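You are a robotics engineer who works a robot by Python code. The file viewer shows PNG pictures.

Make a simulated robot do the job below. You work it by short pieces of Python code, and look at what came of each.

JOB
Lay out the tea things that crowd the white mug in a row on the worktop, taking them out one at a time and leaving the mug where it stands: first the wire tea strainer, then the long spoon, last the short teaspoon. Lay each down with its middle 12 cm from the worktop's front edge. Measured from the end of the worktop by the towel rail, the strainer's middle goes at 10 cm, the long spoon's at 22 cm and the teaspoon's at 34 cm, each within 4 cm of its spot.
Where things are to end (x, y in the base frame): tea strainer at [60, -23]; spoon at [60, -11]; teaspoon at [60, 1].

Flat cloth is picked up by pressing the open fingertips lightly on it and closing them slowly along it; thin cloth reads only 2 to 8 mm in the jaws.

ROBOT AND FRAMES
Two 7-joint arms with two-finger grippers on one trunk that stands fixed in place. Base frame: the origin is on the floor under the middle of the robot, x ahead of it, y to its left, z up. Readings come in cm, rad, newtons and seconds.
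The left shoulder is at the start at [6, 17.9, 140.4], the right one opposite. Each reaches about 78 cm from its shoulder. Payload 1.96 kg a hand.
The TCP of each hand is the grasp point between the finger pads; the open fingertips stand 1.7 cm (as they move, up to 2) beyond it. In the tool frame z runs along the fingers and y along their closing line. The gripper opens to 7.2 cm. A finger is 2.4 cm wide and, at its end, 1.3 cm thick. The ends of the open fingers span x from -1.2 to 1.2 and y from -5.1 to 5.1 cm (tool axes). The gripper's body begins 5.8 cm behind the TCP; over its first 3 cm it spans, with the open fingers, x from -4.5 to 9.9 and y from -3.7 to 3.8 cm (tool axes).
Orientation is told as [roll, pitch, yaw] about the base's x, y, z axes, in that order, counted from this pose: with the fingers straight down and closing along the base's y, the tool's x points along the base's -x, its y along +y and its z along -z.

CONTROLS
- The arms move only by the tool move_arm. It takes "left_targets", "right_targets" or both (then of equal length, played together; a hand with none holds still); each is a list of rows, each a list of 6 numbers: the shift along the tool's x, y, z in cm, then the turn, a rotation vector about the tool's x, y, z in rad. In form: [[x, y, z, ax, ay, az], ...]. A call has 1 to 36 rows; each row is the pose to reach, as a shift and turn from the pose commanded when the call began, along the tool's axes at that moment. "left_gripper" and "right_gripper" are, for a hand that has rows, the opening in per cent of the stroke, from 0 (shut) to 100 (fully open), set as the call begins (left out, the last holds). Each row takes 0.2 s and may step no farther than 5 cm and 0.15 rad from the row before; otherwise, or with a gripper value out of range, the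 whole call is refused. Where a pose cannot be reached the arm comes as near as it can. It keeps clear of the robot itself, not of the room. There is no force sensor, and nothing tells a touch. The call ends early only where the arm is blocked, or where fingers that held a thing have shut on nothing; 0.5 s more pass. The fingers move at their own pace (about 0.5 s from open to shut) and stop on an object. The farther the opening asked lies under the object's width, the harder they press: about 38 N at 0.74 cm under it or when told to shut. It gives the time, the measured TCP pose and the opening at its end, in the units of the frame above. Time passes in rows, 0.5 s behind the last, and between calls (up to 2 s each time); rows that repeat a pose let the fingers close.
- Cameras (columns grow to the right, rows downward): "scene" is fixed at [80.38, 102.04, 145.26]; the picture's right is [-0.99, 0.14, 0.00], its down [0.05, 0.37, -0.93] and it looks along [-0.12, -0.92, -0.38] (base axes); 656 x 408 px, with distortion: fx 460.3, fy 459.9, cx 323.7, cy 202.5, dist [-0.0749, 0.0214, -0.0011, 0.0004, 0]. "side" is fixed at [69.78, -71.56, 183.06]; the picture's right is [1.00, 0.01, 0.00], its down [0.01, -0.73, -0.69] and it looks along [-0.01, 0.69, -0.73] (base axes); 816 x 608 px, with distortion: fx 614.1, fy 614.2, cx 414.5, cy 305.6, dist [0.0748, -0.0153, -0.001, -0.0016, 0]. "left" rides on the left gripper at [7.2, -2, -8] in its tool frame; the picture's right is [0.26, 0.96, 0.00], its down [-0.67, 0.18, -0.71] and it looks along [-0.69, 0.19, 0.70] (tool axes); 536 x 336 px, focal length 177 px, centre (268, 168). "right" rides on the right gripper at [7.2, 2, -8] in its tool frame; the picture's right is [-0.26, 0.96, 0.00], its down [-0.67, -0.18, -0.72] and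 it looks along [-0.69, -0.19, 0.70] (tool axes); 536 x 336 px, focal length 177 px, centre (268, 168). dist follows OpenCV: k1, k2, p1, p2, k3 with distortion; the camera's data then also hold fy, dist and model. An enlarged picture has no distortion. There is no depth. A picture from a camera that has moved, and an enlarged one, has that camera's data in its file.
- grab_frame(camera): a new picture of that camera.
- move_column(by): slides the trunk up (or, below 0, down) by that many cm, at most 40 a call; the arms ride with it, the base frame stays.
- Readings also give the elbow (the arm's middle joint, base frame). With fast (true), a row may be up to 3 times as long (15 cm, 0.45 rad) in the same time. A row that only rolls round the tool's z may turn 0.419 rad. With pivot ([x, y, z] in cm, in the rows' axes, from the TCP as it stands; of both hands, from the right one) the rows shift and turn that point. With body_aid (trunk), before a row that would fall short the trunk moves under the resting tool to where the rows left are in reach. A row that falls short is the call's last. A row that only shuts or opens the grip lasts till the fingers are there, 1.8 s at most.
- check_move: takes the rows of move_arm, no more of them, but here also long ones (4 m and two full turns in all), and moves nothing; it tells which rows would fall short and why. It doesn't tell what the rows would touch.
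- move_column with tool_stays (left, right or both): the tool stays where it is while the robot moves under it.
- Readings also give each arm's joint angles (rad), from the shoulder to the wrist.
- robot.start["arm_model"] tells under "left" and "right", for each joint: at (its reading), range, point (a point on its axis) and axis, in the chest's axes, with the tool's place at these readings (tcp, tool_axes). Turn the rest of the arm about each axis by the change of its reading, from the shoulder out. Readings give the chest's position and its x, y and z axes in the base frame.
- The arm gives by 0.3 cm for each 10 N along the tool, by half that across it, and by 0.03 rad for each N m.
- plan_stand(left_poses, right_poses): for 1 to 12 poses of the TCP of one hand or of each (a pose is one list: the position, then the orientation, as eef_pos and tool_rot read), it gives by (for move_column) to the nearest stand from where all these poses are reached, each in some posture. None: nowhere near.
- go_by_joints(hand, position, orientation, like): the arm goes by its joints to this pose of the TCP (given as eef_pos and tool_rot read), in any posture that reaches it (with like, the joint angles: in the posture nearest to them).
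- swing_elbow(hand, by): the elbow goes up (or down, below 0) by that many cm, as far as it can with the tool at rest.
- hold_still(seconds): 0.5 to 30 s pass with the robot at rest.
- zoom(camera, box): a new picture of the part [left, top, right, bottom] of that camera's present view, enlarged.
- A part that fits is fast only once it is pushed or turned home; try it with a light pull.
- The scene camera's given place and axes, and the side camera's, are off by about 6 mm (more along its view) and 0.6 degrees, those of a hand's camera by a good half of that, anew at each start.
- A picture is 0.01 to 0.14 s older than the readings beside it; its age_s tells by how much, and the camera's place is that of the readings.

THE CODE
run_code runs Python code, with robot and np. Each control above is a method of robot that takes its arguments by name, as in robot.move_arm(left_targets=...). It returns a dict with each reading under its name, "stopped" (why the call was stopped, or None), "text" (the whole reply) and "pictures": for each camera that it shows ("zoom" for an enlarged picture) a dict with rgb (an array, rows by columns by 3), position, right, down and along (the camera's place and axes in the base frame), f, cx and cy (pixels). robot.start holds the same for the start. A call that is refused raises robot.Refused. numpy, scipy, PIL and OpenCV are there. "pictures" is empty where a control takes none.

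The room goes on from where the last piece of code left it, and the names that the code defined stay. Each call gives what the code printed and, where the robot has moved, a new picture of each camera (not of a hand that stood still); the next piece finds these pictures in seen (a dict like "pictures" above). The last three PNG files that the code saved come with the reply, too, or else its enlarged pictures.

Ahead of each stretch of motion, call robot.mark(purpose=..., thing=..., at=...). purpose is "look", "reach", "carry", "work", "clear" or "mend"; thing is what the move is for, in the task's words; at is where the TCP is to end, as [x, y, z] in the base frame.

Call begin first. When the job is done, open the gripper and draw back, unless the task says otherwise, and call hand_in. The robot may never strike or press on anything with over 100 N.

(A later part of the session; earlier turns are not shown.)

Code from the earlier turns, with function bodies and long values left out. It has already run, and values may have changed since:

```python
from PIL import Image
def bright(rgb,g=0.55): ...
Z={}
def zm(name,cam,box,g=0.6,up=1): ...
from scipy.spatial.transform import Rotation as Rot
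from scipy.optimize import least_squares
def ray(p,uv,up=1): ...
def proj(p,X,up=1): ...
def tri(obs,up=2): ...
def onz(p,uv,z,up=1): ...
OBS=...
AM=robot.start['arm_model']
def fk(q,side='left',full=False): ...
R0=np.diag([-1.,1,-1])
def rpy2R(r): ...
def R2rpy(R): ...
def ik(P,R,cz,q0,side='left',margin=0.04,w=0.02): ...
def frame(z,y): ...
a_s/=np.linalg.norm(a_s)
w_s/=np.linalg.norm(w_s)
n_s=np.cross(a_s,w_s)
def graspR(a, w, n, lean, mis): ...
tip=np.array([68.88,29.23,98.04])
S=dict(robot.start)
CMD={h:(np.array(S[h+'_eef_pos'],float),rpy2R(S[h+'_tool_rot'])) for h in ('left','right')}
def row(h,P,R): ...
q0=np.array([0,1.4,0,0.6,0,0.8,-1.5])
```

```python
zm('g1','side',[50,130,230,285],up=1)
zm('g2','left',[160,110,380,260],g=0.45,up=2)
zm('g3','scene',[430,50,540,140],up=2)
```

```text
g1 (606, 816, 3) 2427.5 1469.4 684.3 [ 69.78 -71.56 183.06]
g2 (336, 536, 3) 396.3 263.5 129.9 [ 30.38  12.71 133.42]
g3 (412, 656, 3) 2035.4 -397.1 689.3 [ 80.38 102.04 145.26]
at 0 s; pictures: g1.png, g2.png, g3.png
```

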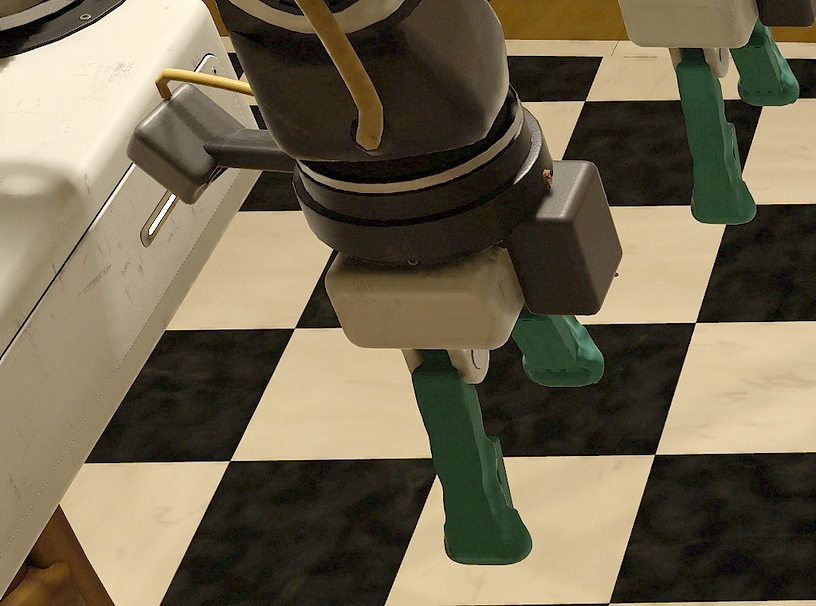

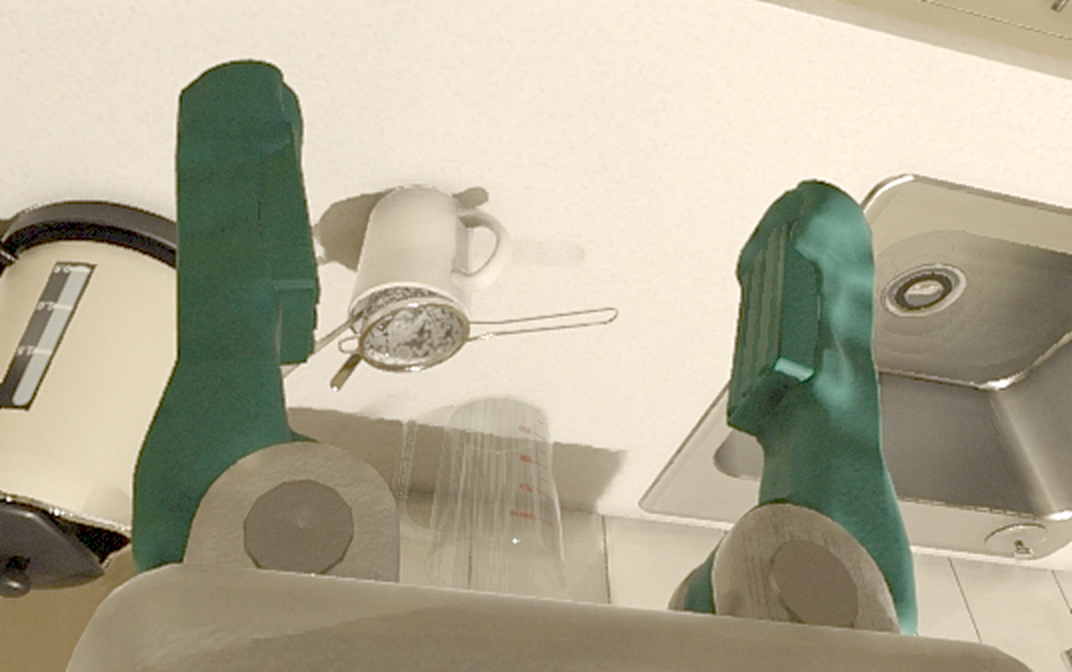

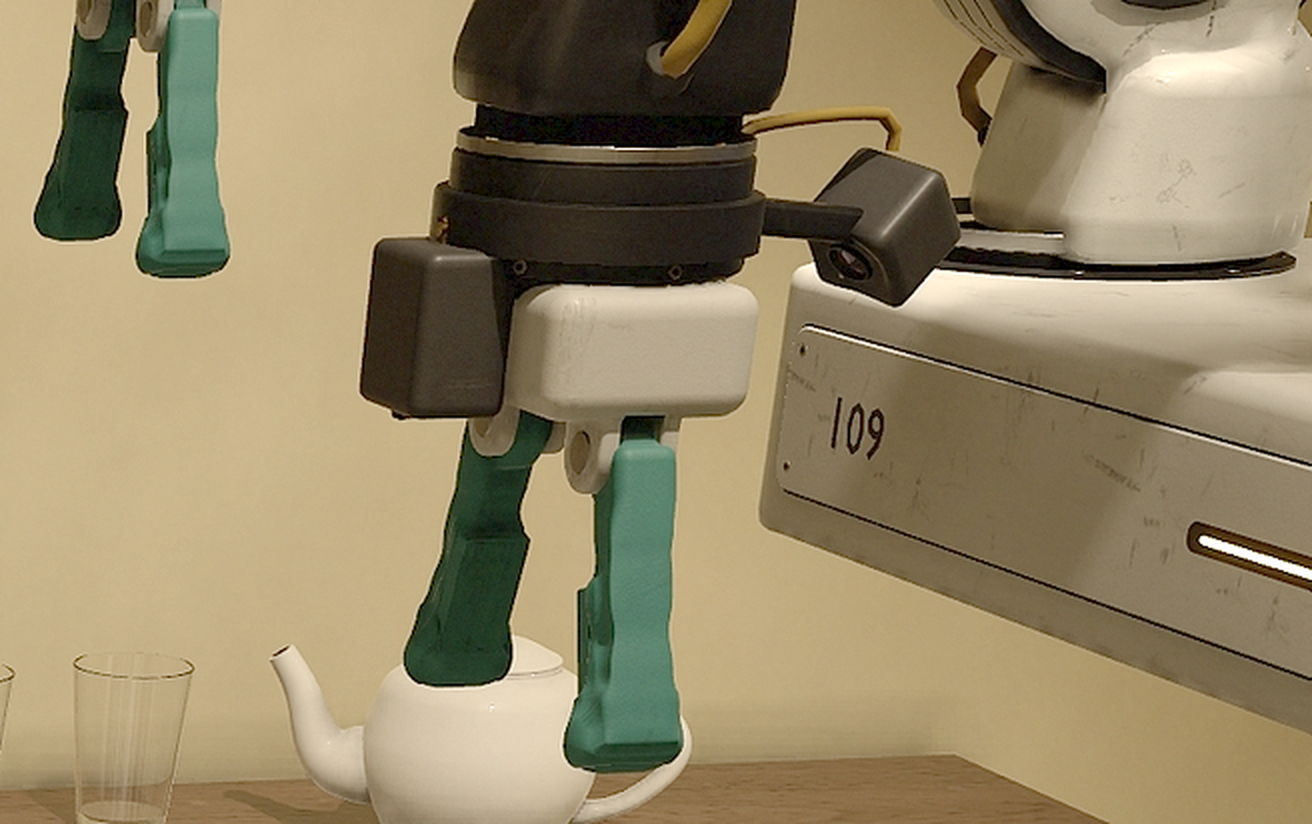

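```python
def toolcam(p):
    q=dict(p);q['position']=np.array([7.2,-2,-8.]);R=CMD['left'][1]
    for k in ('right','down','along'): q[k]=R.T@p[k]
    return q
def sym(p,uvL,uvR,up=2):
    q=toolcam(p);o1,d1=ray(q,uvL,up);o2,d2=ray(q,uvR,up);M=np.array([1,-1,1]);o1=o1*M;d1=d1*M
    A=np.zeros((3,3));b=np.zeros(3)
    for o,d in((o1,d1),(o2,d2)):
        N=np.eye(3)-np.outer(d,d);A+=N;b+=N@o
    X=np.linalg.solve(A,b);return X.round(2),round(float(np.linalg.norm(np.cross(X-o1,d1))),3)
print('pivot',sym(Z['g2'],(299,527),(815,583)))
print('heel',sym(Z['g2'],(315,281),(777,360)))
print('heel back',sym(Z['g2'],(275,281),(812,372)))
print('pad front',sym(Z['g2'],(290,140),(789,222)))
print('tip',sym(Z['g2'],(280,68),(800,184)))
print('heel far',sym(Z['g2'],(312,352),(728,418)))
zm('g4','left',[300,145,360,205],g=0.4,up=2)
zm('g5','left',[175,118,235,195],g=0.4,up=2)
```

```text
pivot (array([ 1.25,  2.18, -5.22]), 0.025)
heel (array([ 1.06,  2.54, -2.61]), 0.018)
heel back (array([ 1.13,  2.9 , -2.75]), 0.02)
pad front (array([ 1.09,  3.22, -0.37]), 0.146)
tip (array([1.22, 3.58, 0.58]), 0.008)
heel far (array([-0.07,  2.48, -2.65]), 0.007)
g4 (336, 536, 3) 990.8 -79.2 128.8 [ 30.38  12.71 133.42]
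g5 (336, 536, 3) 772.0 542.9 218.2 [ 30.38  12.71 133.42]
at 0 s; pictures: g4.png, g5.png
```

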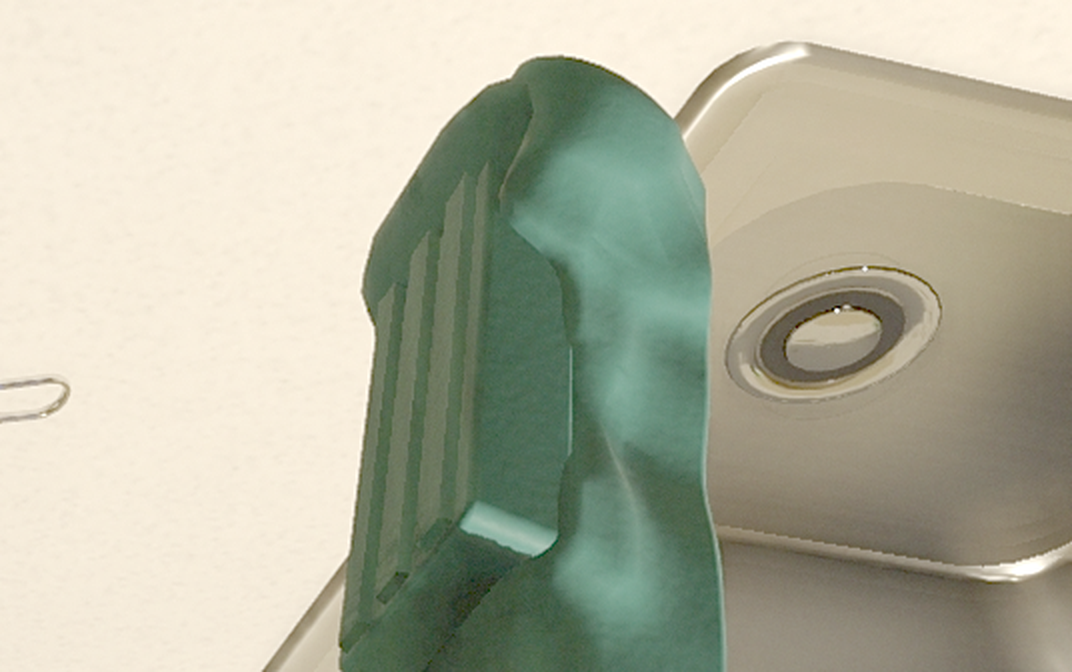

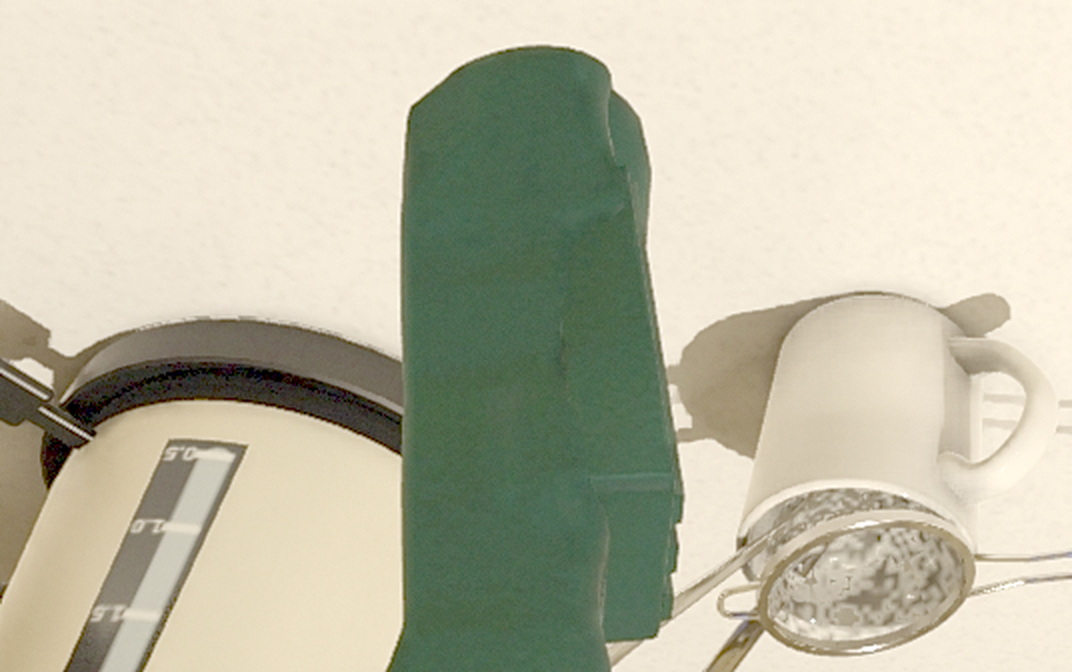

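```python
def unit(v): v=np.array(v,float);return v/np.linalg.norm(v)
def objframe(az,pitch,roll=0):
    # az: azimuth of the handle end seen from the bowl; pitch: rise toward the bowl
    az,pitch,roll=np.radians([az,pitch,roll])
    a=np.array([-np.cos(az)*np.cos(pitch),-np.sin(az)*np.cos(pitch),np.sin(pitch)])
    w=unit(np.cross([0,0,1],a));n=np.cross(a,w)
    return a,w*np.cos(roll)-n*np.sin(roll),n*np.cos(roll)+w*np.sin(roll)
for s,lean,mis in ((6,5,20.5),(6,10,22),(7,12,22),(7,16,23),(7,20,24.5)):
  R=graspR(a_s,w_s,n_s,np.radians(lean),np.radians(mis));P=tip+a_s*s-R[:,2]*1.0
  for cz in (120,122):
    q,e=ik(P,R,cz,q0,margin=0.02);txt=f's{s} lean{lean} mis{mis} cz{cz} pick {e:.2f} e{q[3]:.2f} w{q[5]:.2f} |'
    for az,roll in ((135,0),(135,10),(150,10),(150,20),(160,20)):
        a,w,n=objframe(az,12,roll);R2=graspR(a,w,n,np.radians(lean),np.radians(mis))
        G=np.array([60,-23,91.1+10.3*a[2]])-a*(10.3-s);q2,e2=ik(G-R2[:,2]*1.0,R2,cz,np.array([-0.7,1.5,0,0.6,0,0.8,-0.3]),margin=0.02)
        txt+=f' ({az},{roll}) {e2:.2f} e{q2[3]:.2f}'
    print(txt)
pr=dict(Z['right0'])
for T,yaw in (([27,-42,112],0),([27,-42,112],0.5),([27,-42,112],0.7)):
    Rz=Rot.from_euler('z',yaw).as_matrix();q=dict(pr)
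    for k in ('right','down','along'): q[k]=Rz@pr[k]
    q['position']=np.array(T)+Rz@np.array([-7.2,2,8])
    print(yaw,proj(q,[[52,-19,91],[66,-26,91],[52,-7,91],[68,-15,91],[60,1,91],[70,15,100]]).round().tolist())
```

```text
s6 lean5 mis20.5 cz120 pick 0.00 e0.68 w0.91 | (135,0) 0.00 e0.48 (135,10) 0.00 e0.51 (150,10) 0.79 e0.46 (150,20) 0.02 e0.41 (160,20) 0.46 e0.42
s6 lean5 mis20.5 cz122 pick 0.00 e0.66 w0.89 | (135,0) 0.00 e0.32 (135,10) 0.00 e0.40 (150,10) 0.91 e0.39 (150,20) 0.18 e0.33 (160,20) 0.60 e0.35
s6 lean10 mis22 cz120 pick 0.00 e0.70 w0.90 | (135,0) 0.00 e0.75 (135,10) 0.00 e0.77 (150,10) 0.00 e0.57 (150,20) 0.00 e0.71 (160,20) 0.00 e0.60
s6 lean10 mis22 cz122 pick 0.00 e0.67 w0.89 | (135,0) 0.00 e0.69 (135,10) 0.00 e0.72 (150,10) 0.00 e0.49 (150,20) 0.00 e0.65 (160,20) 0.00 e0.53
s7 lean12 mis22 cz120 pick 0.00 e0.70 w0.91 | (135,0) 0.00 e0.70 (135,10) 0.00 e0.72 (150,10) 0.00 e0.50 (150,20) 0.00 e0.65 (160,20) 0.00 e0.53
s7 lean12 mis22 cz122 pick 0.00 e0.67 w0.89 | (135,0) 0.00 e0.63 (135,10) 0.00 e0.66 (150,10) 0.00 e0.36 (150,20) 0.00 e0.59 (160,20) 0.00 e0.44
s7 lean16 mis23 cz120 pick 0.00 e0.69 w0.92 | (135,0) 0.00 e0.84 (135,10) 0.00 e0.86 (150,10) 0.00 e0.69 (150,20) 0.00 e0.80 (160,20) 0.00 e0.70
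s7 lean16 mis23 cz122 pick 0.00 e0.65 w0.91 | (135,0) 0.00 e0.78 (135,10) 0.00 e0.81 (150,10) 0.00 e0.63 (150,20) 0.00 e0.75 (160,20) 0.00 e0.64
s7 lean20 mis24.5 cz120 pick 0.00 e0.68 w0.93 | (135,0) 0.00 e0.94 (135,10) 0.00 e0.97 (150,10) 0.00 e0.81 (150,20) 0.00 e0.91 (160,20) 0.00 e0.81
s7 lean20 mis24.5 cz122 pick 0.00 e0.64 w0.92 | (135,0) 0.00 e0.89 (135,10) 0.00 e0.92 (150,10) 0.00 e0.75 (150,20) 0.00 e0.86 (160,20) 0.00 e0.75
0 [[400.0, 155.0], [360.0, 196.0], [465.0, 144.0], [401.0, 195.0], [488.0, 164.0], [574.0, 213.0]]
0.5 [[331.0, 188.0], [289.0, 212.0], [370.0, 194.0], [318.0, 219.0], [376.0, 213.0], [405.0, 257.0]]
0.7 [[305.0, 194.0], [262.0, 212.0], [340.0, 204.0], [289.0, 222.0], [342.0, 222.0], [360.0, 265.0]]
at 0 s; pictures: none, as the robot has not moved
```

```python
from scipy.interpolate import CubicSpline, PchipInterpolator
LOG=[]
def upd(r,show=True):
    global S
    S=r;LOG.append(r)
    if show:
        print('t',r['t'],'stopped',r['stopped'],'L',r['left_eef_pos'],r['left_tool_rot'],'w',r['left_gripper_width'],'q',r['left_joint angles'],'chest',r['chest position'])
        print(' reading-cmd',(np.array(r['left_eef_pos'])-CMD['left'][0]).round(2),Rot.from_matrix(rpy2R(r['left_tool_rot'])@CMD['left'][1].T).as_rotvec().round(3))
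def curve(h,wps,v=3.5,w=0.12,n=None,start=None,ease=(0.25,0.3)):
    P0,Rr=start or CMD[h]
    Ps=np.array([P0]+[np.array(p,float) for p,_ in wps]);Rs=[Rr]+[R for _,R in wps]
    Rm=Rs[len(Rs)//2]
    rv=np.array([Rot.from_matrix(Rm.T@R).as_rotvec() for R in Rs])
    d=[max(np.linalg.norm(Ps[i+1]-Ps[i])/v,np.linalg.norm(Rot.from_matrix(Rs[i].T@Rs[i+1]).as_rotvec())/w,1e-3) for i in range(len(wps))]
    t=np.r_[0,np.cumsum(d)]
    f=PchipInterpolator(t,np.c_[Ps,rv])
    tt=np.linspace(0,t[-1],400);X=f(tt);RR=Rot.from_rotvec(X[:,3:])
    ds=np.maximum(np.linalg.norm(np.diff(X[:,:3],axis=0),axis=1)/v,(RR[:-1].inv()*RR[1:]).magnitude()/w)
    L=np.r_[0,np.cumsum(ds)]
    u=np.linspace(0,1,400);vel=np.minimum(1,np.minimum(0.15+0.85*u/ease[0],0.12+0.88*(1-u)/ease[1]))
    if n is None: n=max(2,int(np.ceil(L[-1]/vel.mean())))
    c=np.r_[0,np.cumsum((vel[1:]+vel[:-1])/2)];c/=c[-1]
    ss=np.interp(np.arange(1,n+1)/n,u,c)*L[-1]
    X=f(np.interp(ss,L,tt))
    return [(x[:3],Rm@Rot.from_rotvec(x[3:]).as_matrix()) for x in X]
def rows(h,path): return [row(h,P,R) for P,R in path]
def chk(path,rpath=None):
    kw={'left_targets':rows('left',path)}
    if rpath: kw['right_targets']=rows('right',rpath)
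    t=robot.check_move(**kw)['text'];print(len(path),'rows:',t);return t.startswith('every row')
def go(path,grip=None,rpath=None):
    kw={'left_targets':rows('left',path)}
    if grip is not None: kw['left_gripper']=grip
    if rpath: kw['right_targets']=rows('right',rpath)
    r=robot.move_arm(**kw)
    CMD['left']=path[-1]
    if rpath: CMD['right']=rpath[-1]
    upd(r)
    if r['stopped']:
        print(r['text']);CMD['left']=(np.array(r['left_eef_pos'],float),rpy2R(r['left_tool_rot']))
    return r
def column(by,**kw):
    r=robot.move_column(by=by,**kw)
    for h in CMD:
        if kw.get('tool_stays') not in (h,'both'): CMD[h]=(CMD[h][0]+[0,0,by],CMD[h][1])
    upd(r);return r
Rg=graspR(a_s,w_s,n_s,np.radians(12),np.radians(22.5));Pg=tip+a_s*6.5-Rg[:,2]*1.0
Ppre=Pg-Rg[:,2]*4.0
Rpre=graspR(a_s,w_s,n_s,np.radians(12),np.radians(24))
print(Pg,Ppre,ik(Ppre,Rpre,122.25,q0,margin=0.02))
robot.mark(purpose="reach",thing="wire tea strainer",at=[float(x) for x in Pg])
column(-18)
path=curve('left',[(Ppre+[-6,0.5,4],Rpre@Rot.from_rotvec(0.15*Rot.from_matrix(Rpre.T@CMD['left'][1]).as_rotvec()).as_matrix()),(Ppre,Rpre)],w=0.135)
rpath=curve('right',[([27,-42,CMD['right'][0][2]],rpy2R([0,0,-0.15]))],n=len(path))
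ok=chk(path,rpath)
if ok: go(path,45,rpath)
```

```text
[ 68.86801877  23.43895987 100.68780262] [ 67.25973337  25.16254911 103.91931283] (array([ 0.47112577,  1.18446922,  0.41939197,  0.90420706,  0.26848829,
        0.81781772, -2.01039759]), np.float64(3.754415592695208e-05))
t 2.8 stopped None L [37.54, 14.64, 107.5] [0.001, 0.002, 0.002] w 7.2 q [-0.117, 0.206, -0.016, 2.243, 0.005, 0.693, 0.099] chest [0.14, -0.07, 122.47]
 reading-cmd [0.1  0.07 0.1 ] [-0.     0.002  0.002]
17 rows: every row is in reach
t 7.6 stopped None L [67.27, 25.06, 104.06] [0.454, -0.475, -1.6] w 3.2 q [0.51, 1.187, 0.499, 0.923, 0.173, 0.801, -1.969] chest [0.3, 0.01, 122.49]
 reading-cmd [ 0.01 -0.1   0.14] [0.002 0.    0.003]
at 8 s; pictures: scene, right, left, side
```

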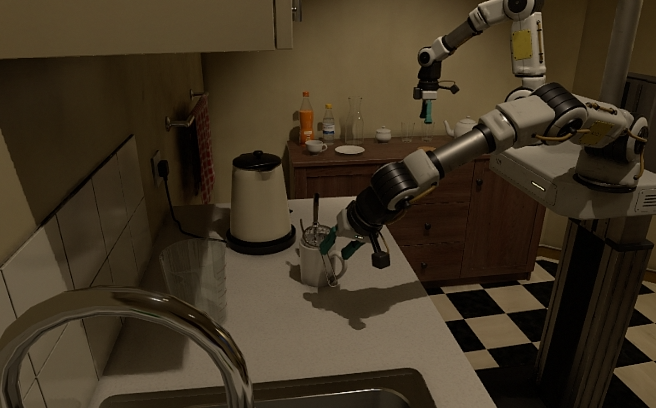

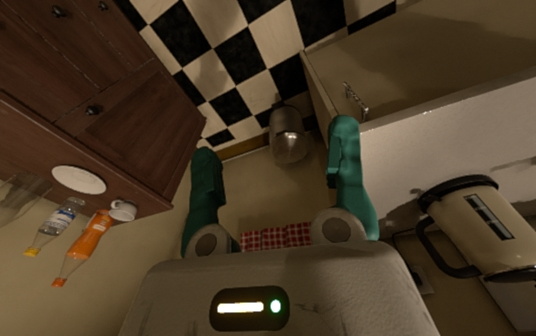

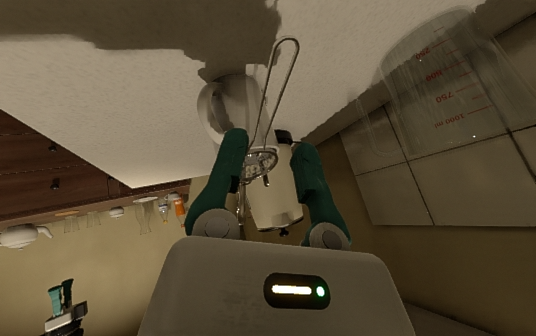

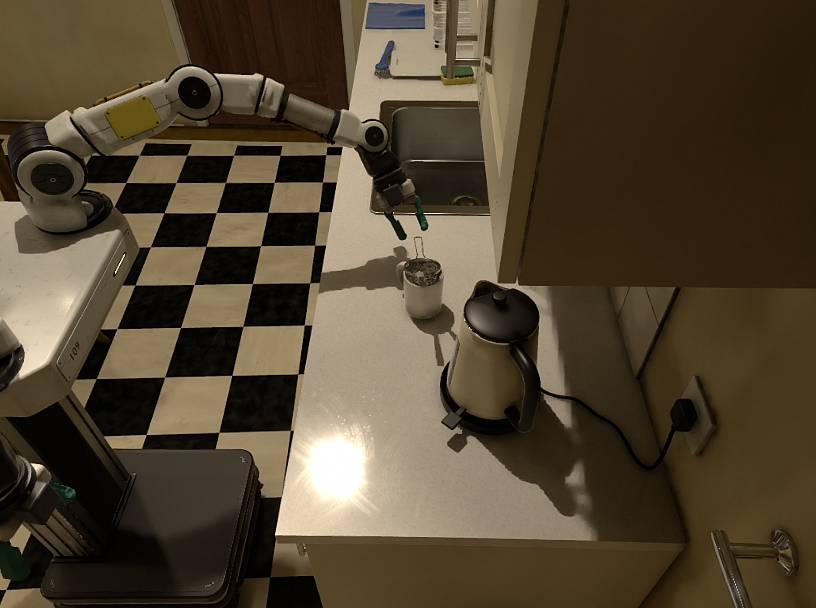

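```python
zm('l3','left',[190,105,350,205],g=0.5,up=2)
zm('l4','left',[235,28,335,90],g=0.6,up=2)
zm('sd3','side',[345,170,481,272],g=0.5,up=2)
for k in OBS:
    if k in('htip','kinkN','kinkF','tea','loop','spoon','knob'):
        X=tri(OBS[k])[0];print(k,proj(Z['l3'],X,2).round(),proj(Z['l4'],X,2).round())
```

```text
l3 (336, 536, 3) 592.7 261.3 211.6 [ 62.36  34.63 106.31]
l4 (336, 536, 3) 948.3 176.9 752.2 [ 62.36  34.63 106.31]
sd3 (606, 816, 3) 3663.0 416.6 805.4 [ 69.78 -71.56 183.06]
htip [ 712. -550.] [657. -52.]
kinkN [429. 207.] [ 204. 1158.]
kinkF [510. 195.] [ 334. 1139.]
spoon [339. 800.] [  59. 2107.]
tea [520. 540.] [ 349. 1691.]
loop [359. 529.] [  92. 1674.]
knob [627. 863.] [ 521. 2207.]
at 8 s; pictures: l3.png, l4.png, sd3.png
```

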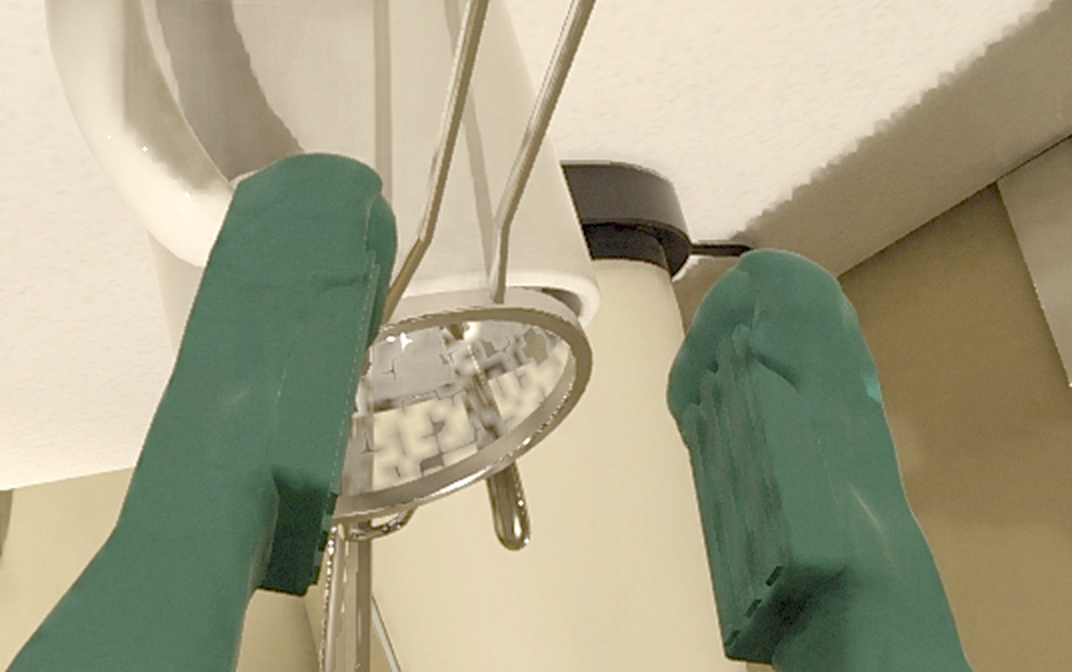

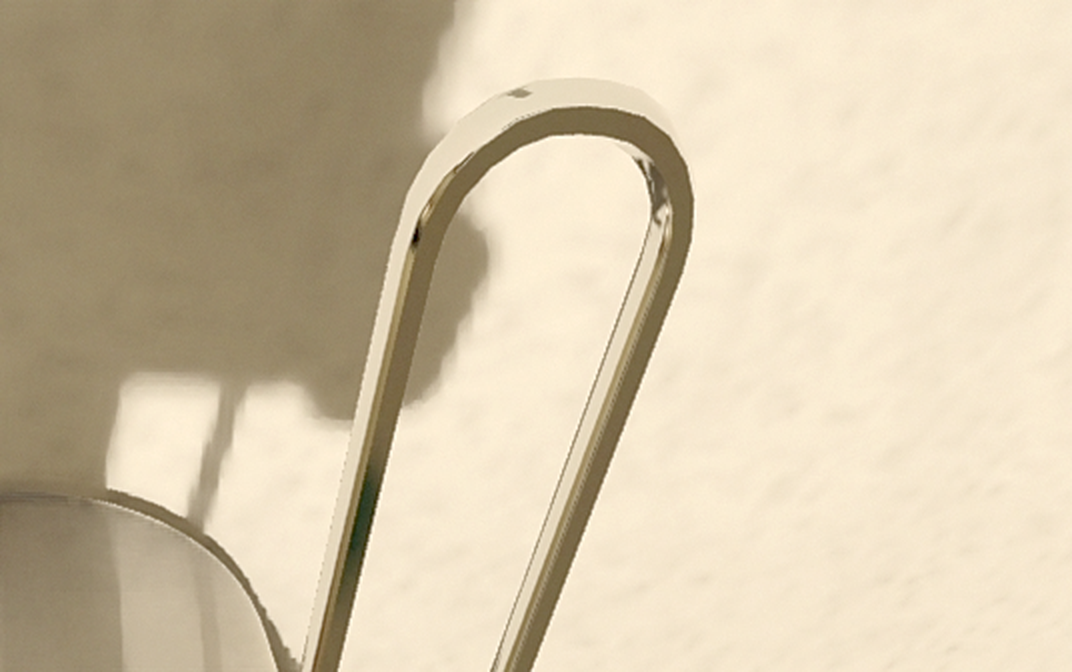

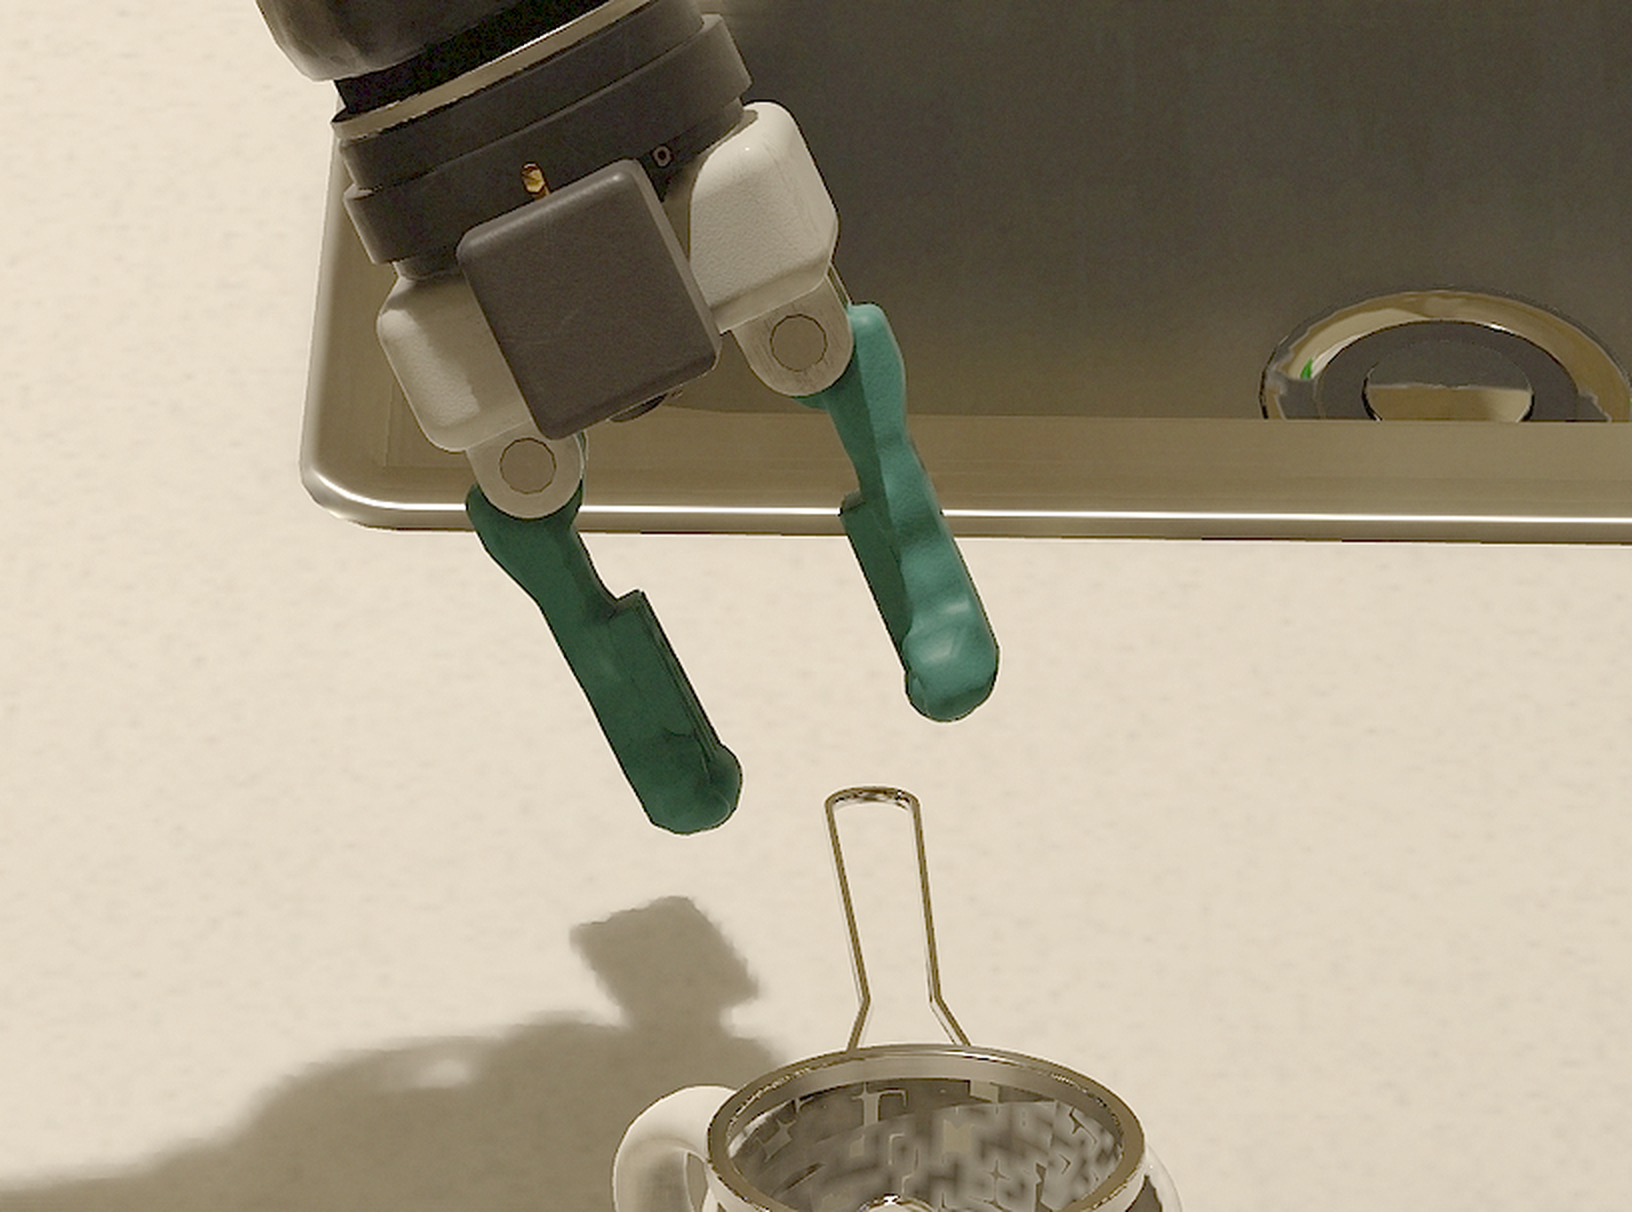

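```python
OBS['htip']['l4']=(589,107);OBS['kinkN']['l3']=(425,240);OBS['kinkF']['l3']=(503,222);OBS['tea']['l3']=(516,546);OBS['loop']['l3']=(368,533)
OBS['htip']['sd3']=(872,795);OBS['kinkN']['sd3']=(867,1003);OBS['kinkF']['sd3']=(936,999)
def camof(n):
    for pre,c in (('sc','scene'),('sd','side'),('side','side'),('l','left'),('r','right')):
        if n.startswith(pre): return c
    return {'g1':'side','g2':'left','g3':'scene','g4':'left','g5':'left'}[n]
CAMS=['scene','side','left','right']
SIG={'scene':[.35,.35,.7,.006,.006,.006],'side':[.35,.35,.7,.006,.006,.006],'left':[.2,.2,.35,.0035,.0035,.0035],'right':[.2,.2,.35,.0035,.0035,.0035]}
def corr(p,e):
    q=dict(p);C=np.c_[p['right'],p['down'],p['along']]
    q['position']=p['position']+C@e[:3];C=C@Rot.from_rotvec(e[3:]).as_matrix()
    q['right'],q['down'],q['along']=C.T;return q
pose0=(np.array(robot.start['left_eef_pos']),rpy2R(robot.start['left_tool_rot']))
pose1=(np.array(S['left_eef_pos']),rpy2R(S['left_tool_rot']))
TOOLOBS=[('sd3',pose1,(-1,-1),(528,466)),('sd3',pose1,(-1,1),(798,342)),('g3',pose0,(-1,1),(580,454)),('g2',pose0,(1,-1),(299,527)),('g2',pose0,(1,1),(815,583))]
TABLE=['corner','shtip','shmug'];LOOSE={'shtip':3,'shmug':4,'knob':1.5,'switch':1.5,'loop':2}
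def key(n): return (camof(n),)+tuple(np.round(Z[n]['position'],2))
def ba(verbose=True):
    global CE,PE,PT,ZT,PIV
    names=list(OBS);keys=sorted({key(n) for o in OBS.values() for n in o if camof(n) in('left','right')})
    x0=np.r_[np.zeros(24),np.zeros(6*len(keys)),[1.25,2.18,-5.22,91],np.concatenate([tri(OBS[k])[0] for k in names])]
    def unpack(x):
        ce={c:x[6*i:6*i+6] for i,c in enumerate(CAMS)};pe={k:x[24+6*i:30+6*i] for i,k in enumerate(keys)};j=24+6*len(keys)
        return ce,pe,x[j:j+3],x[j+3],{k:x[j+4+3*i:j+7+3*i] for i,k in enumerate(names)}
    def f(x,lab=None):
        ce,pe,pv,zt,pt=unpack(x);r=[];cc={}
        def cam(n):
            if n not in cc: cc[n]=corr(Z[n],ce[camof(n)]+pe.get(key(n),0))
            return cc[n]
        for k in names:
            for n,uv in OBS[k].items():
                d=proj(cam(n),pt[k],2)-uv;r+=list(d/2.0/LOOSE.get(k,1))
                if lab is not None and np.abs(d).max()>4: lab.append((k,n,d.round(1).tolist()))
        for n,(P,R),sg,uv in TOOLOBS:
            X=P+R@(pv*[sg[0],sg[1],1]);c=cam(n);d=(proj(c,X,2)-uv)/2/c['f']*np.linalg.norm(X-c['position']);r+=list(d/0.1)
            if lab is not None and np.abs(d).max()>0.1: lab.append(('tool',n,d.round(2).tolist()))
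        for k in TABLE: r.append((pt[k][2]-zt)/0.02)
        for c in CAMS: r+=list(ce[c]/SIG[c])
        for k in keys: r+=list(pe[k]/[.07,.07,.07,.002,.002,.002])
        r+=list((pv-[1.1,2.18,-5.22])/[.3,.3,.3])
        return np.array(r)
    s=least_squares(f,x0,loss='soft_l1',f_scale=2,x_scale='jac');CE,PE,PIV,ZT,PT=unpack(s.x)
    lab=[];f(s.x,lab)
    cov=np.linalg.inv(s.jac.T@s.jac);sd=np.sqrt(np.diag(cov));_,_,_,szt,spt=unpack(sd)
    if verbose:
        print('cost',round(s.cost,1),'table',ZT.round(2),szt.round(2),'pivot',PIV.round(2),lab)
        for c in CAMS: print(c,CE[c].round(3))
    return spt
spt=ba()
for k in PT: print(k,PT[k].round(2),spt[k].round(2))
def C(n): return corr(Z[n],CE[camof(n)]+PE.get(key(n),0))
```

```text
cost 24.2 table 91.34 0.21 pivot [ 1.03  2.44 -5.15] [('shmug', 'r1', [4.8, -1.8]), ('shmug', 'sc2', [-3.2, -4.9])]
scene [-0.019 -0.171 -0.499 -0.002 -0.    -0.002]
side [-0.051 -0.032 -0.026 -0.    -0.005 -0.002]
left [-0.143 -0.202 -0.655  0.001 -0.004  0.005]
right [-0.005 -0.048  0.415 -0.     0.004 -0.003]
htip [68.55 29.   98.  ] [0.09 0.11 0.16]
kinkN [ 68.58  20.65 100.5 ] [0.08 0.1  0.16]
kinkF [ 69.76  20.81 100.45] [0.08 0.1  0.16]
spoon [ 69.17   7.13 108.76] [0.08 0.11 0.15]
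tea [ 73.15  11.18 104.31] [0.09 0.1  0.15]
loop [ 69.91  11.01 103.23] [0.1  0.12 0.16]
corner [ 47.92 -32.71  91.35] [0.12 0.2  0.21]
shtip [69.69 27.11 91.34] [0.23 0.2  0.22]
shmug [65.53 18.95 91.34] [0.16 0.18 0.21]
knob [ 81.64  -5.01 114.86] [0.23 0.27 0.25]
switch [ 73.18 -14.75  95.25] [0.24 0.28 0.34]
at 8 s; pictures: none, as the robot has not moved
```

```python
tip=PT['htip'];kink=(PT['kinkN']+PT['kinkF'])/2
a_s=unit(kink-tip);w_s=unit(np.cross([0,0,1],a_s));n_s=np.cross(a_s,w_s)
print(a_s,np.linalg.norm(PT['loop']-tip))
qn=np.array(S['left_joint angles'])
def swiv(psi):
    Rz=Rot.from_euler('z',np.radians(psi)).as_matrix();c=tip+a_s*12.5
    return c+Rz@(tip-c),Rz@a_s,Rz@w_s,Rz@n_s
for psi in (0,4,8):
    t2,a,w,n=swiv(psi)
    for mis in (14,15,16,17,18,20,22):
        R=graspR(a,w,n,np.radians(12),np.radians(mis));P=t2+a*6.3-R[:,2]*0.55
        q,e=ik(P,R,122.45,qn,margin=0.015)
        print(psi,mis,P.round(2),round(e,2),q[[3,5]].round(2),robot.check_move(left_targets=[row('left',P,R)])['text'][:90])
```

```text
[ 0.07139132 -0.95547345  0.2863106 ] 18.77911007877839
0 14 [ 68.85  23.23 100.27] 2.16 [0.68 0.94] left hand would fall short: row 1 (row 1: joint 6 at its end (1 is at the shoulder); short
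0 15 [ 68.84  23.22 100.27] 1.8 [0.66 0.94] left hand would fall short: row 1 (row 1: joint 6 at its end (1 is at the shoulder); short
0 16 [ 68.83  23.22 100.26] 1.43 [0.65 0.94] left hand would fall short: row 1 (row 1: joint 6 at its end (1 is at the shoulder); short
0 17 [ 68.82  23.22 100.26] 1.07 [0.63 0.94] left hand would fall short: row 1 (row 1: joint 6 at its end (1 is at the shoulder); short
0 18 [ 68.81  23.22 100.26] 0.71 [0.61 0.94] left hand would fall short: row 1 (row 1: joint 6 at its end (1 is at the shoulder); short
0 20 [ 68.8   23.22 100.25] 0.01 [0.58 0.94] every row is in reach
0 22 [ 68.78  23.21 100.25] 0.0 [0.68 0.86] every row is in reach
4 14 [ 68.42  23.17 100.27] 1.09 [0.66 0.94] left hand would fall short: row 1 (row 1: joint 6 at its end (1 is at the shoulder); short
4 15 [ 68.41  23.17 100.27] 0.72 [0.64 0.94] left hand would fall short: row 1 (row 1: joint 6 at its end (1 is at the shoulder); short
4 16 [ 68.4   23.16 100.26] 0.36 [0.63 0.94] every row is in reach
4 17 [ 68.39  23.16 100.26] 0.0 [0.61 0.94] every row is in reach
4 18 [ 68.38  23.16 100.26] 0.0 [0.66 0.9 ] every row is in reach
4 20 [ 68.37  23.16 100.25] 0.0 [0.75 0.83] every row is in reach
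4 22 [ 68.35  23.15 100.25] 0.0 [0.83 0.76] every row is in reach
8 14 [ 68.    23.08 100.27] 0.04 [0.64 0.94] every row is in reach
8 15 [ 67.99  23.08 100.27] 0.0 [0.69 0.91] every row is in reach
8 16 [ 67.98  23.08 100.26] 0.0 [0.73 0.87] every row is in reach
8 17 [ 67.97  23.07 100.26] 0.0 [0.77 0.83] every row is in reach
8 18 [ 67.96  23.07 100.26] 0.0 [0.81 0.8 ] every row is in reach
8 20 [ 67.94  23.07 100.25] 0.0 [0.88 0.73] every row is in reach
8 22 [ 67.93  23.06 100.25] 0.0 [0.94 0.66] every row is in reach
at 8 s; pictures: scene, side
```

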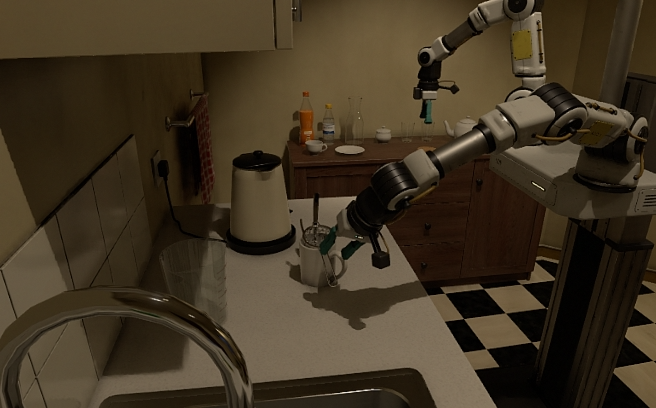

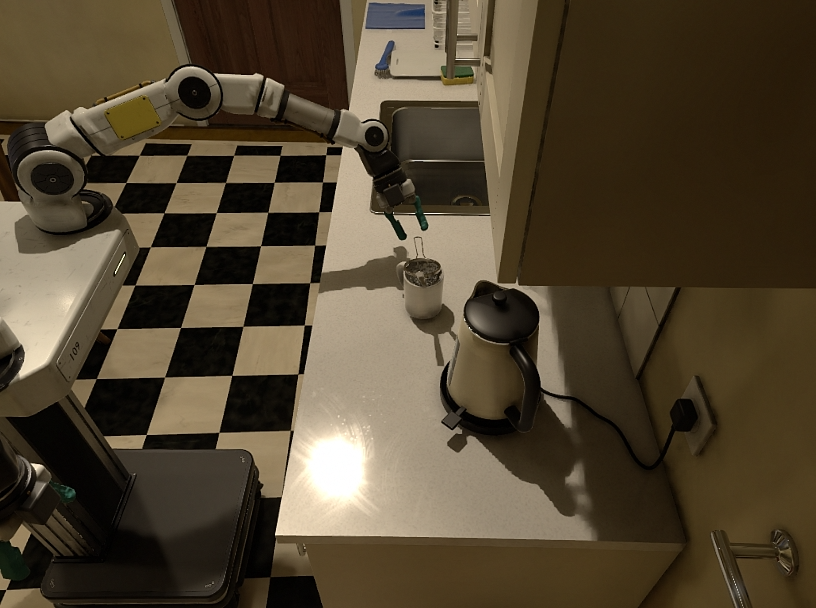

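```python
t2,a2,w2,n2=swiv(7)
Rg=graspR(a2,w2,n2,np.radians(9),np.radians(15.5));Pg=t2+a2*5.3-Rg[:,2]*0.55
print(Pg,ik(Pg,Rg,122.45,qn,margin=0.015))
t1,a1,w1,n1=swiv(4)
Rm=graspR(a1,w1,n1,np.radians(10),np.radians(19));Pm=t1+a1*5.5-Rm[:,2]*2.4
path=curve('left',[(Pm,Rm),(Pg,Rg)],v=1.1,w=0.05)
for P,R in path: print((R.T@(tip+a_s*5.3-P)).round(2))
robot.mark(purpose="reach",thing="wire tea strainer",at=[float(x) for x in Pg])
if chk(path): go(path)
zm('l5','left',[190,105,350,205],g=0.5,up=2)
zm('sd4','side',[350,205,486,307],g=0.5,up=1)
zm('sc3','scene',[275,222,385,290],g=0.5,up=2)
```

```text
[67.90454283 24.0175418  99.99094871] (array([ 0.36309216,  1.34128068,  0.38197756,  0.67897184,  0.12180745,
        0.9085781 , -1.7354555 ]), np.float64(3.22047440875471e-05))
[ 0.83 -0.26  4.43]
[0.54 0.06 3.7 ]
[0.29 0.36 2.84]
[0.1  0.6  1.93]
[0.01 0.75 1.14]
[-0.01  0.81  0.79]
6 rows: every row is in reach
t 9.3 stopped None L [67.84, 23.93, 100.08] [0.283, -0.441, -1.421] w 3.2 q [0.372, 1.312, 0.379, 0.719, 0.131, 0.899, -1.74] chest [0.32, 0.0, 122.49]
 reading-cmd [-0.06 -0.09  0.09] [-0.     0.004 -0.002]
l5 (336, 536, 3) 592.7 261.3 211.6 [ 62.29  32.87 103.38]
sd4 (606, 816, 3) 3654.5 386.9 597.1 [ 69.78 -71.56 183.06]
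sc3 (412, 656, 3) 2734.1 290.4 -113.4 [ 80.38 102.04 145.26]
at 9 s; pictures: scene, left, side, l5.png, sd4.png, sc3.png
```

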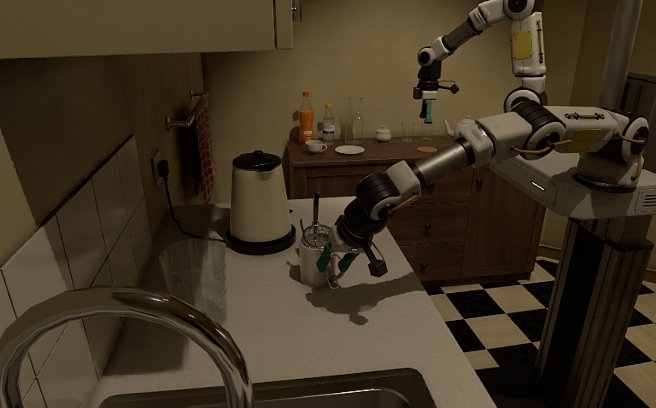

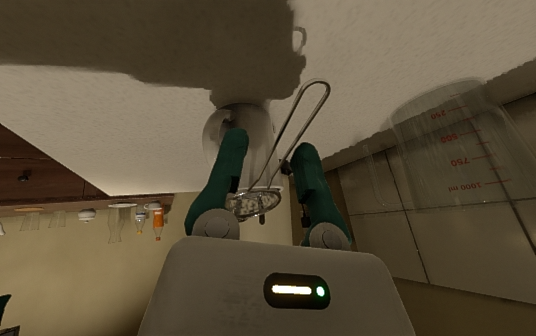

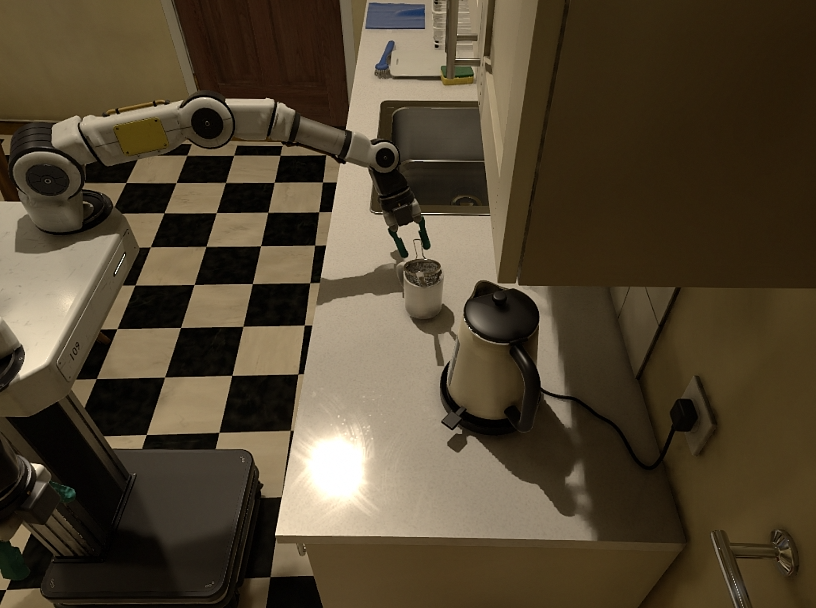

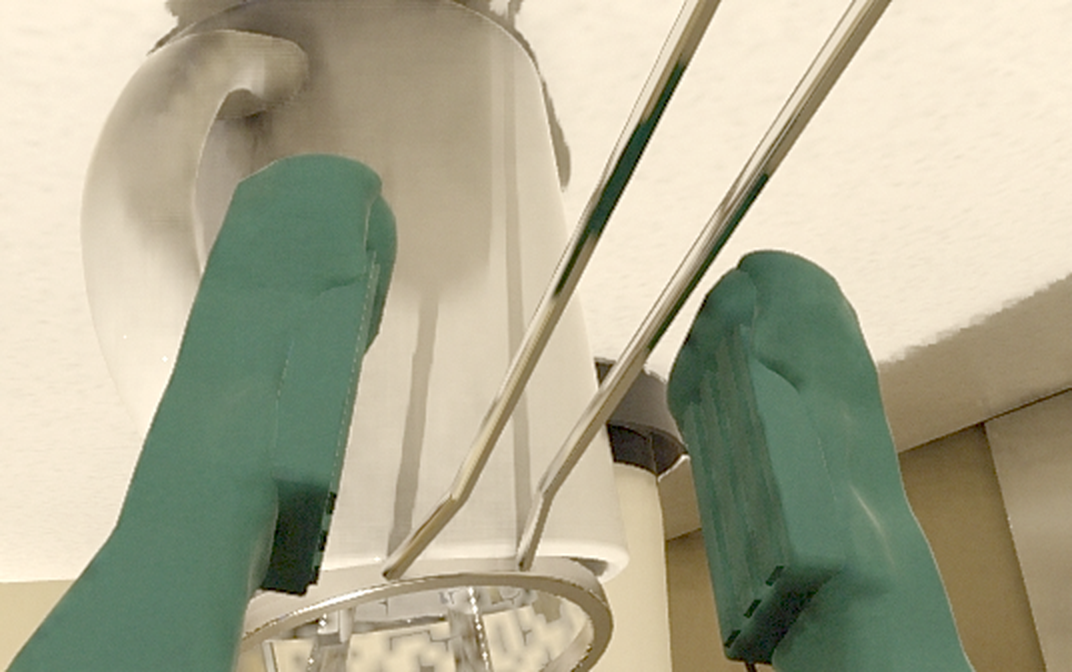

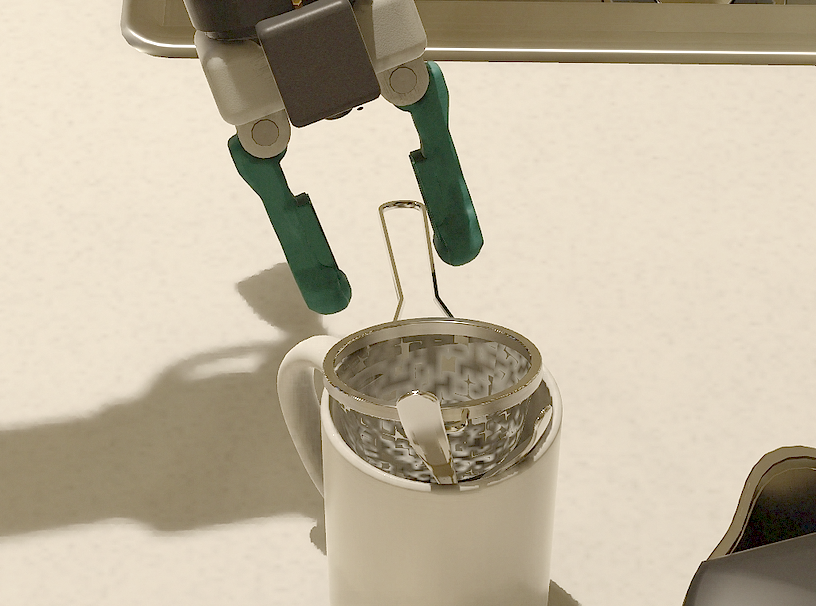

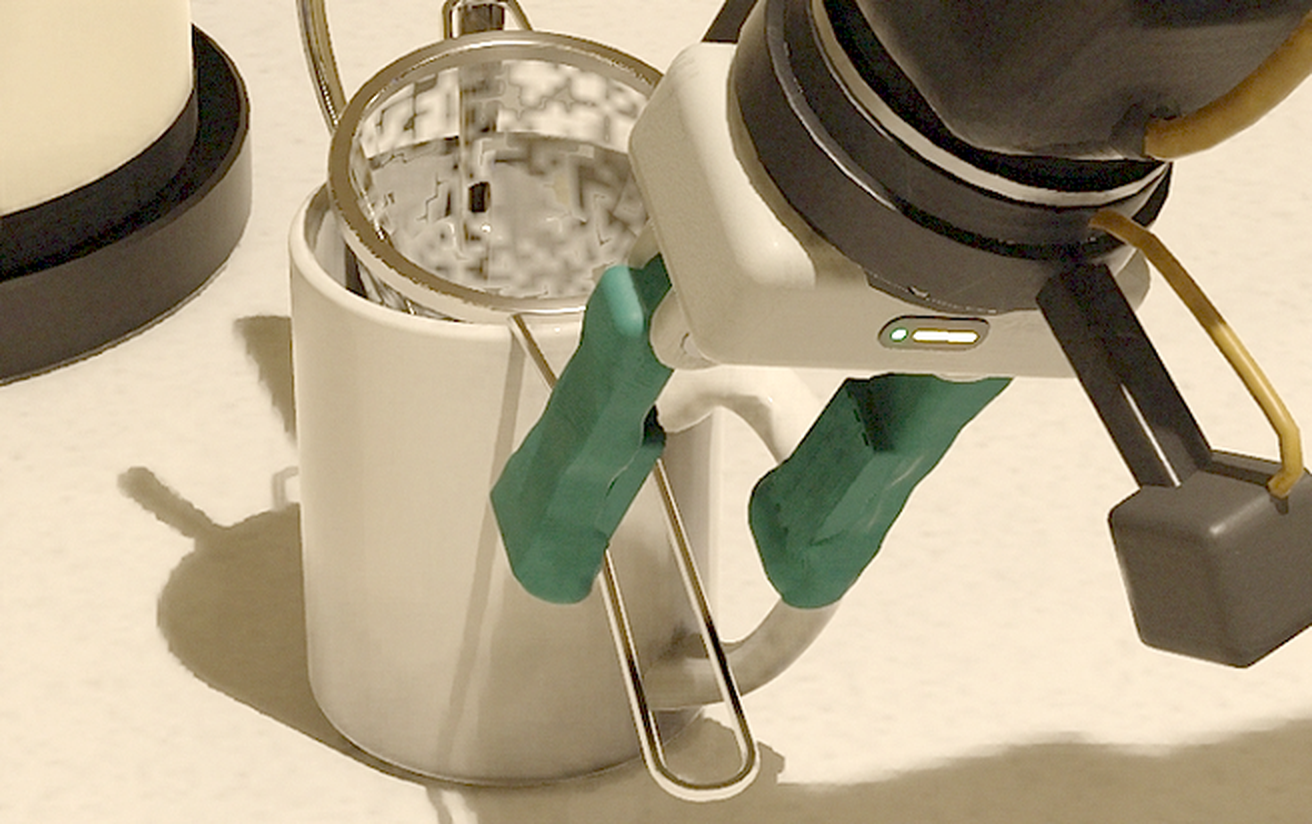

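```python
OBS['kinkN']['l5']=(456,499);OBS['kinkF']['l5']=(545,492)
OBS['htip']['sc3']=(708,790)
pose2=(np.array(S['left_eef_pos']),rpy2R(S['left_tool_rot']))
TOOLOBS+=[('sd4',pose2,(-1,-1),(531,264)),('sd4',pose2,(-1,1),(807,160))]
spt=ba()
for k in ('htip','kinkN','kinkF'): print(k,PT[k].round(2),(pose2[1].T@(PT[k]-pose2[0])).round(2))
for s_,k in ((-1,'kinkN'),(1,'kinkF')):
    X=PT[k]+(PT['htip']+s_*0.72*w_s-PT[k])*(1-5.3/8.6);print(k,(pose2[1].T@(X-pose2[0])).round(2),proj(C('l5'),X,2).round(),proj(C('sd4'),X).round())
```

```text
cost 47.0 table 91.29 0.21 pivot [ 1.01  2.47 -5.19] [('htip', 'sc2', [3.2, 4.9]), ('htip', 'r1', [0.9, -4.5]), ('htip', 'sc3', [-5.9, -14.7]), ('shmug', 'r1', [4.9, -1.1]), ('shmug', 'sc2', [-2.3, -4.7])]
scene [-0.147 -0.099 -0.62  -0.001  0.001 -0.002]
side [-0.031 -0.031 -0.351 -0.001 -0.005 -0.001]
left [-0.113 -0.144 -0.814  0.002 -0.003  0.005]
right [-0.075 -0.042  0.29   0.     0.004 -0.003]
htip [68.55 29.08 97.89] [5.44 1.45 0.27]
kinkN [ 68.57  20.66 100.43] [-3.18 -0.08  1.13]
kinkF [ 69.77  20.82 100.39] [-3.17  1.06  1.51]
kinkN [0.15 0.24 0.71] [556. 333.] [397. 253.]
kinkF [0.11 1.47 1.12] [664. 332.] [434. 251.]
at 9 s; pictures: none, as the robot has not moved
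```

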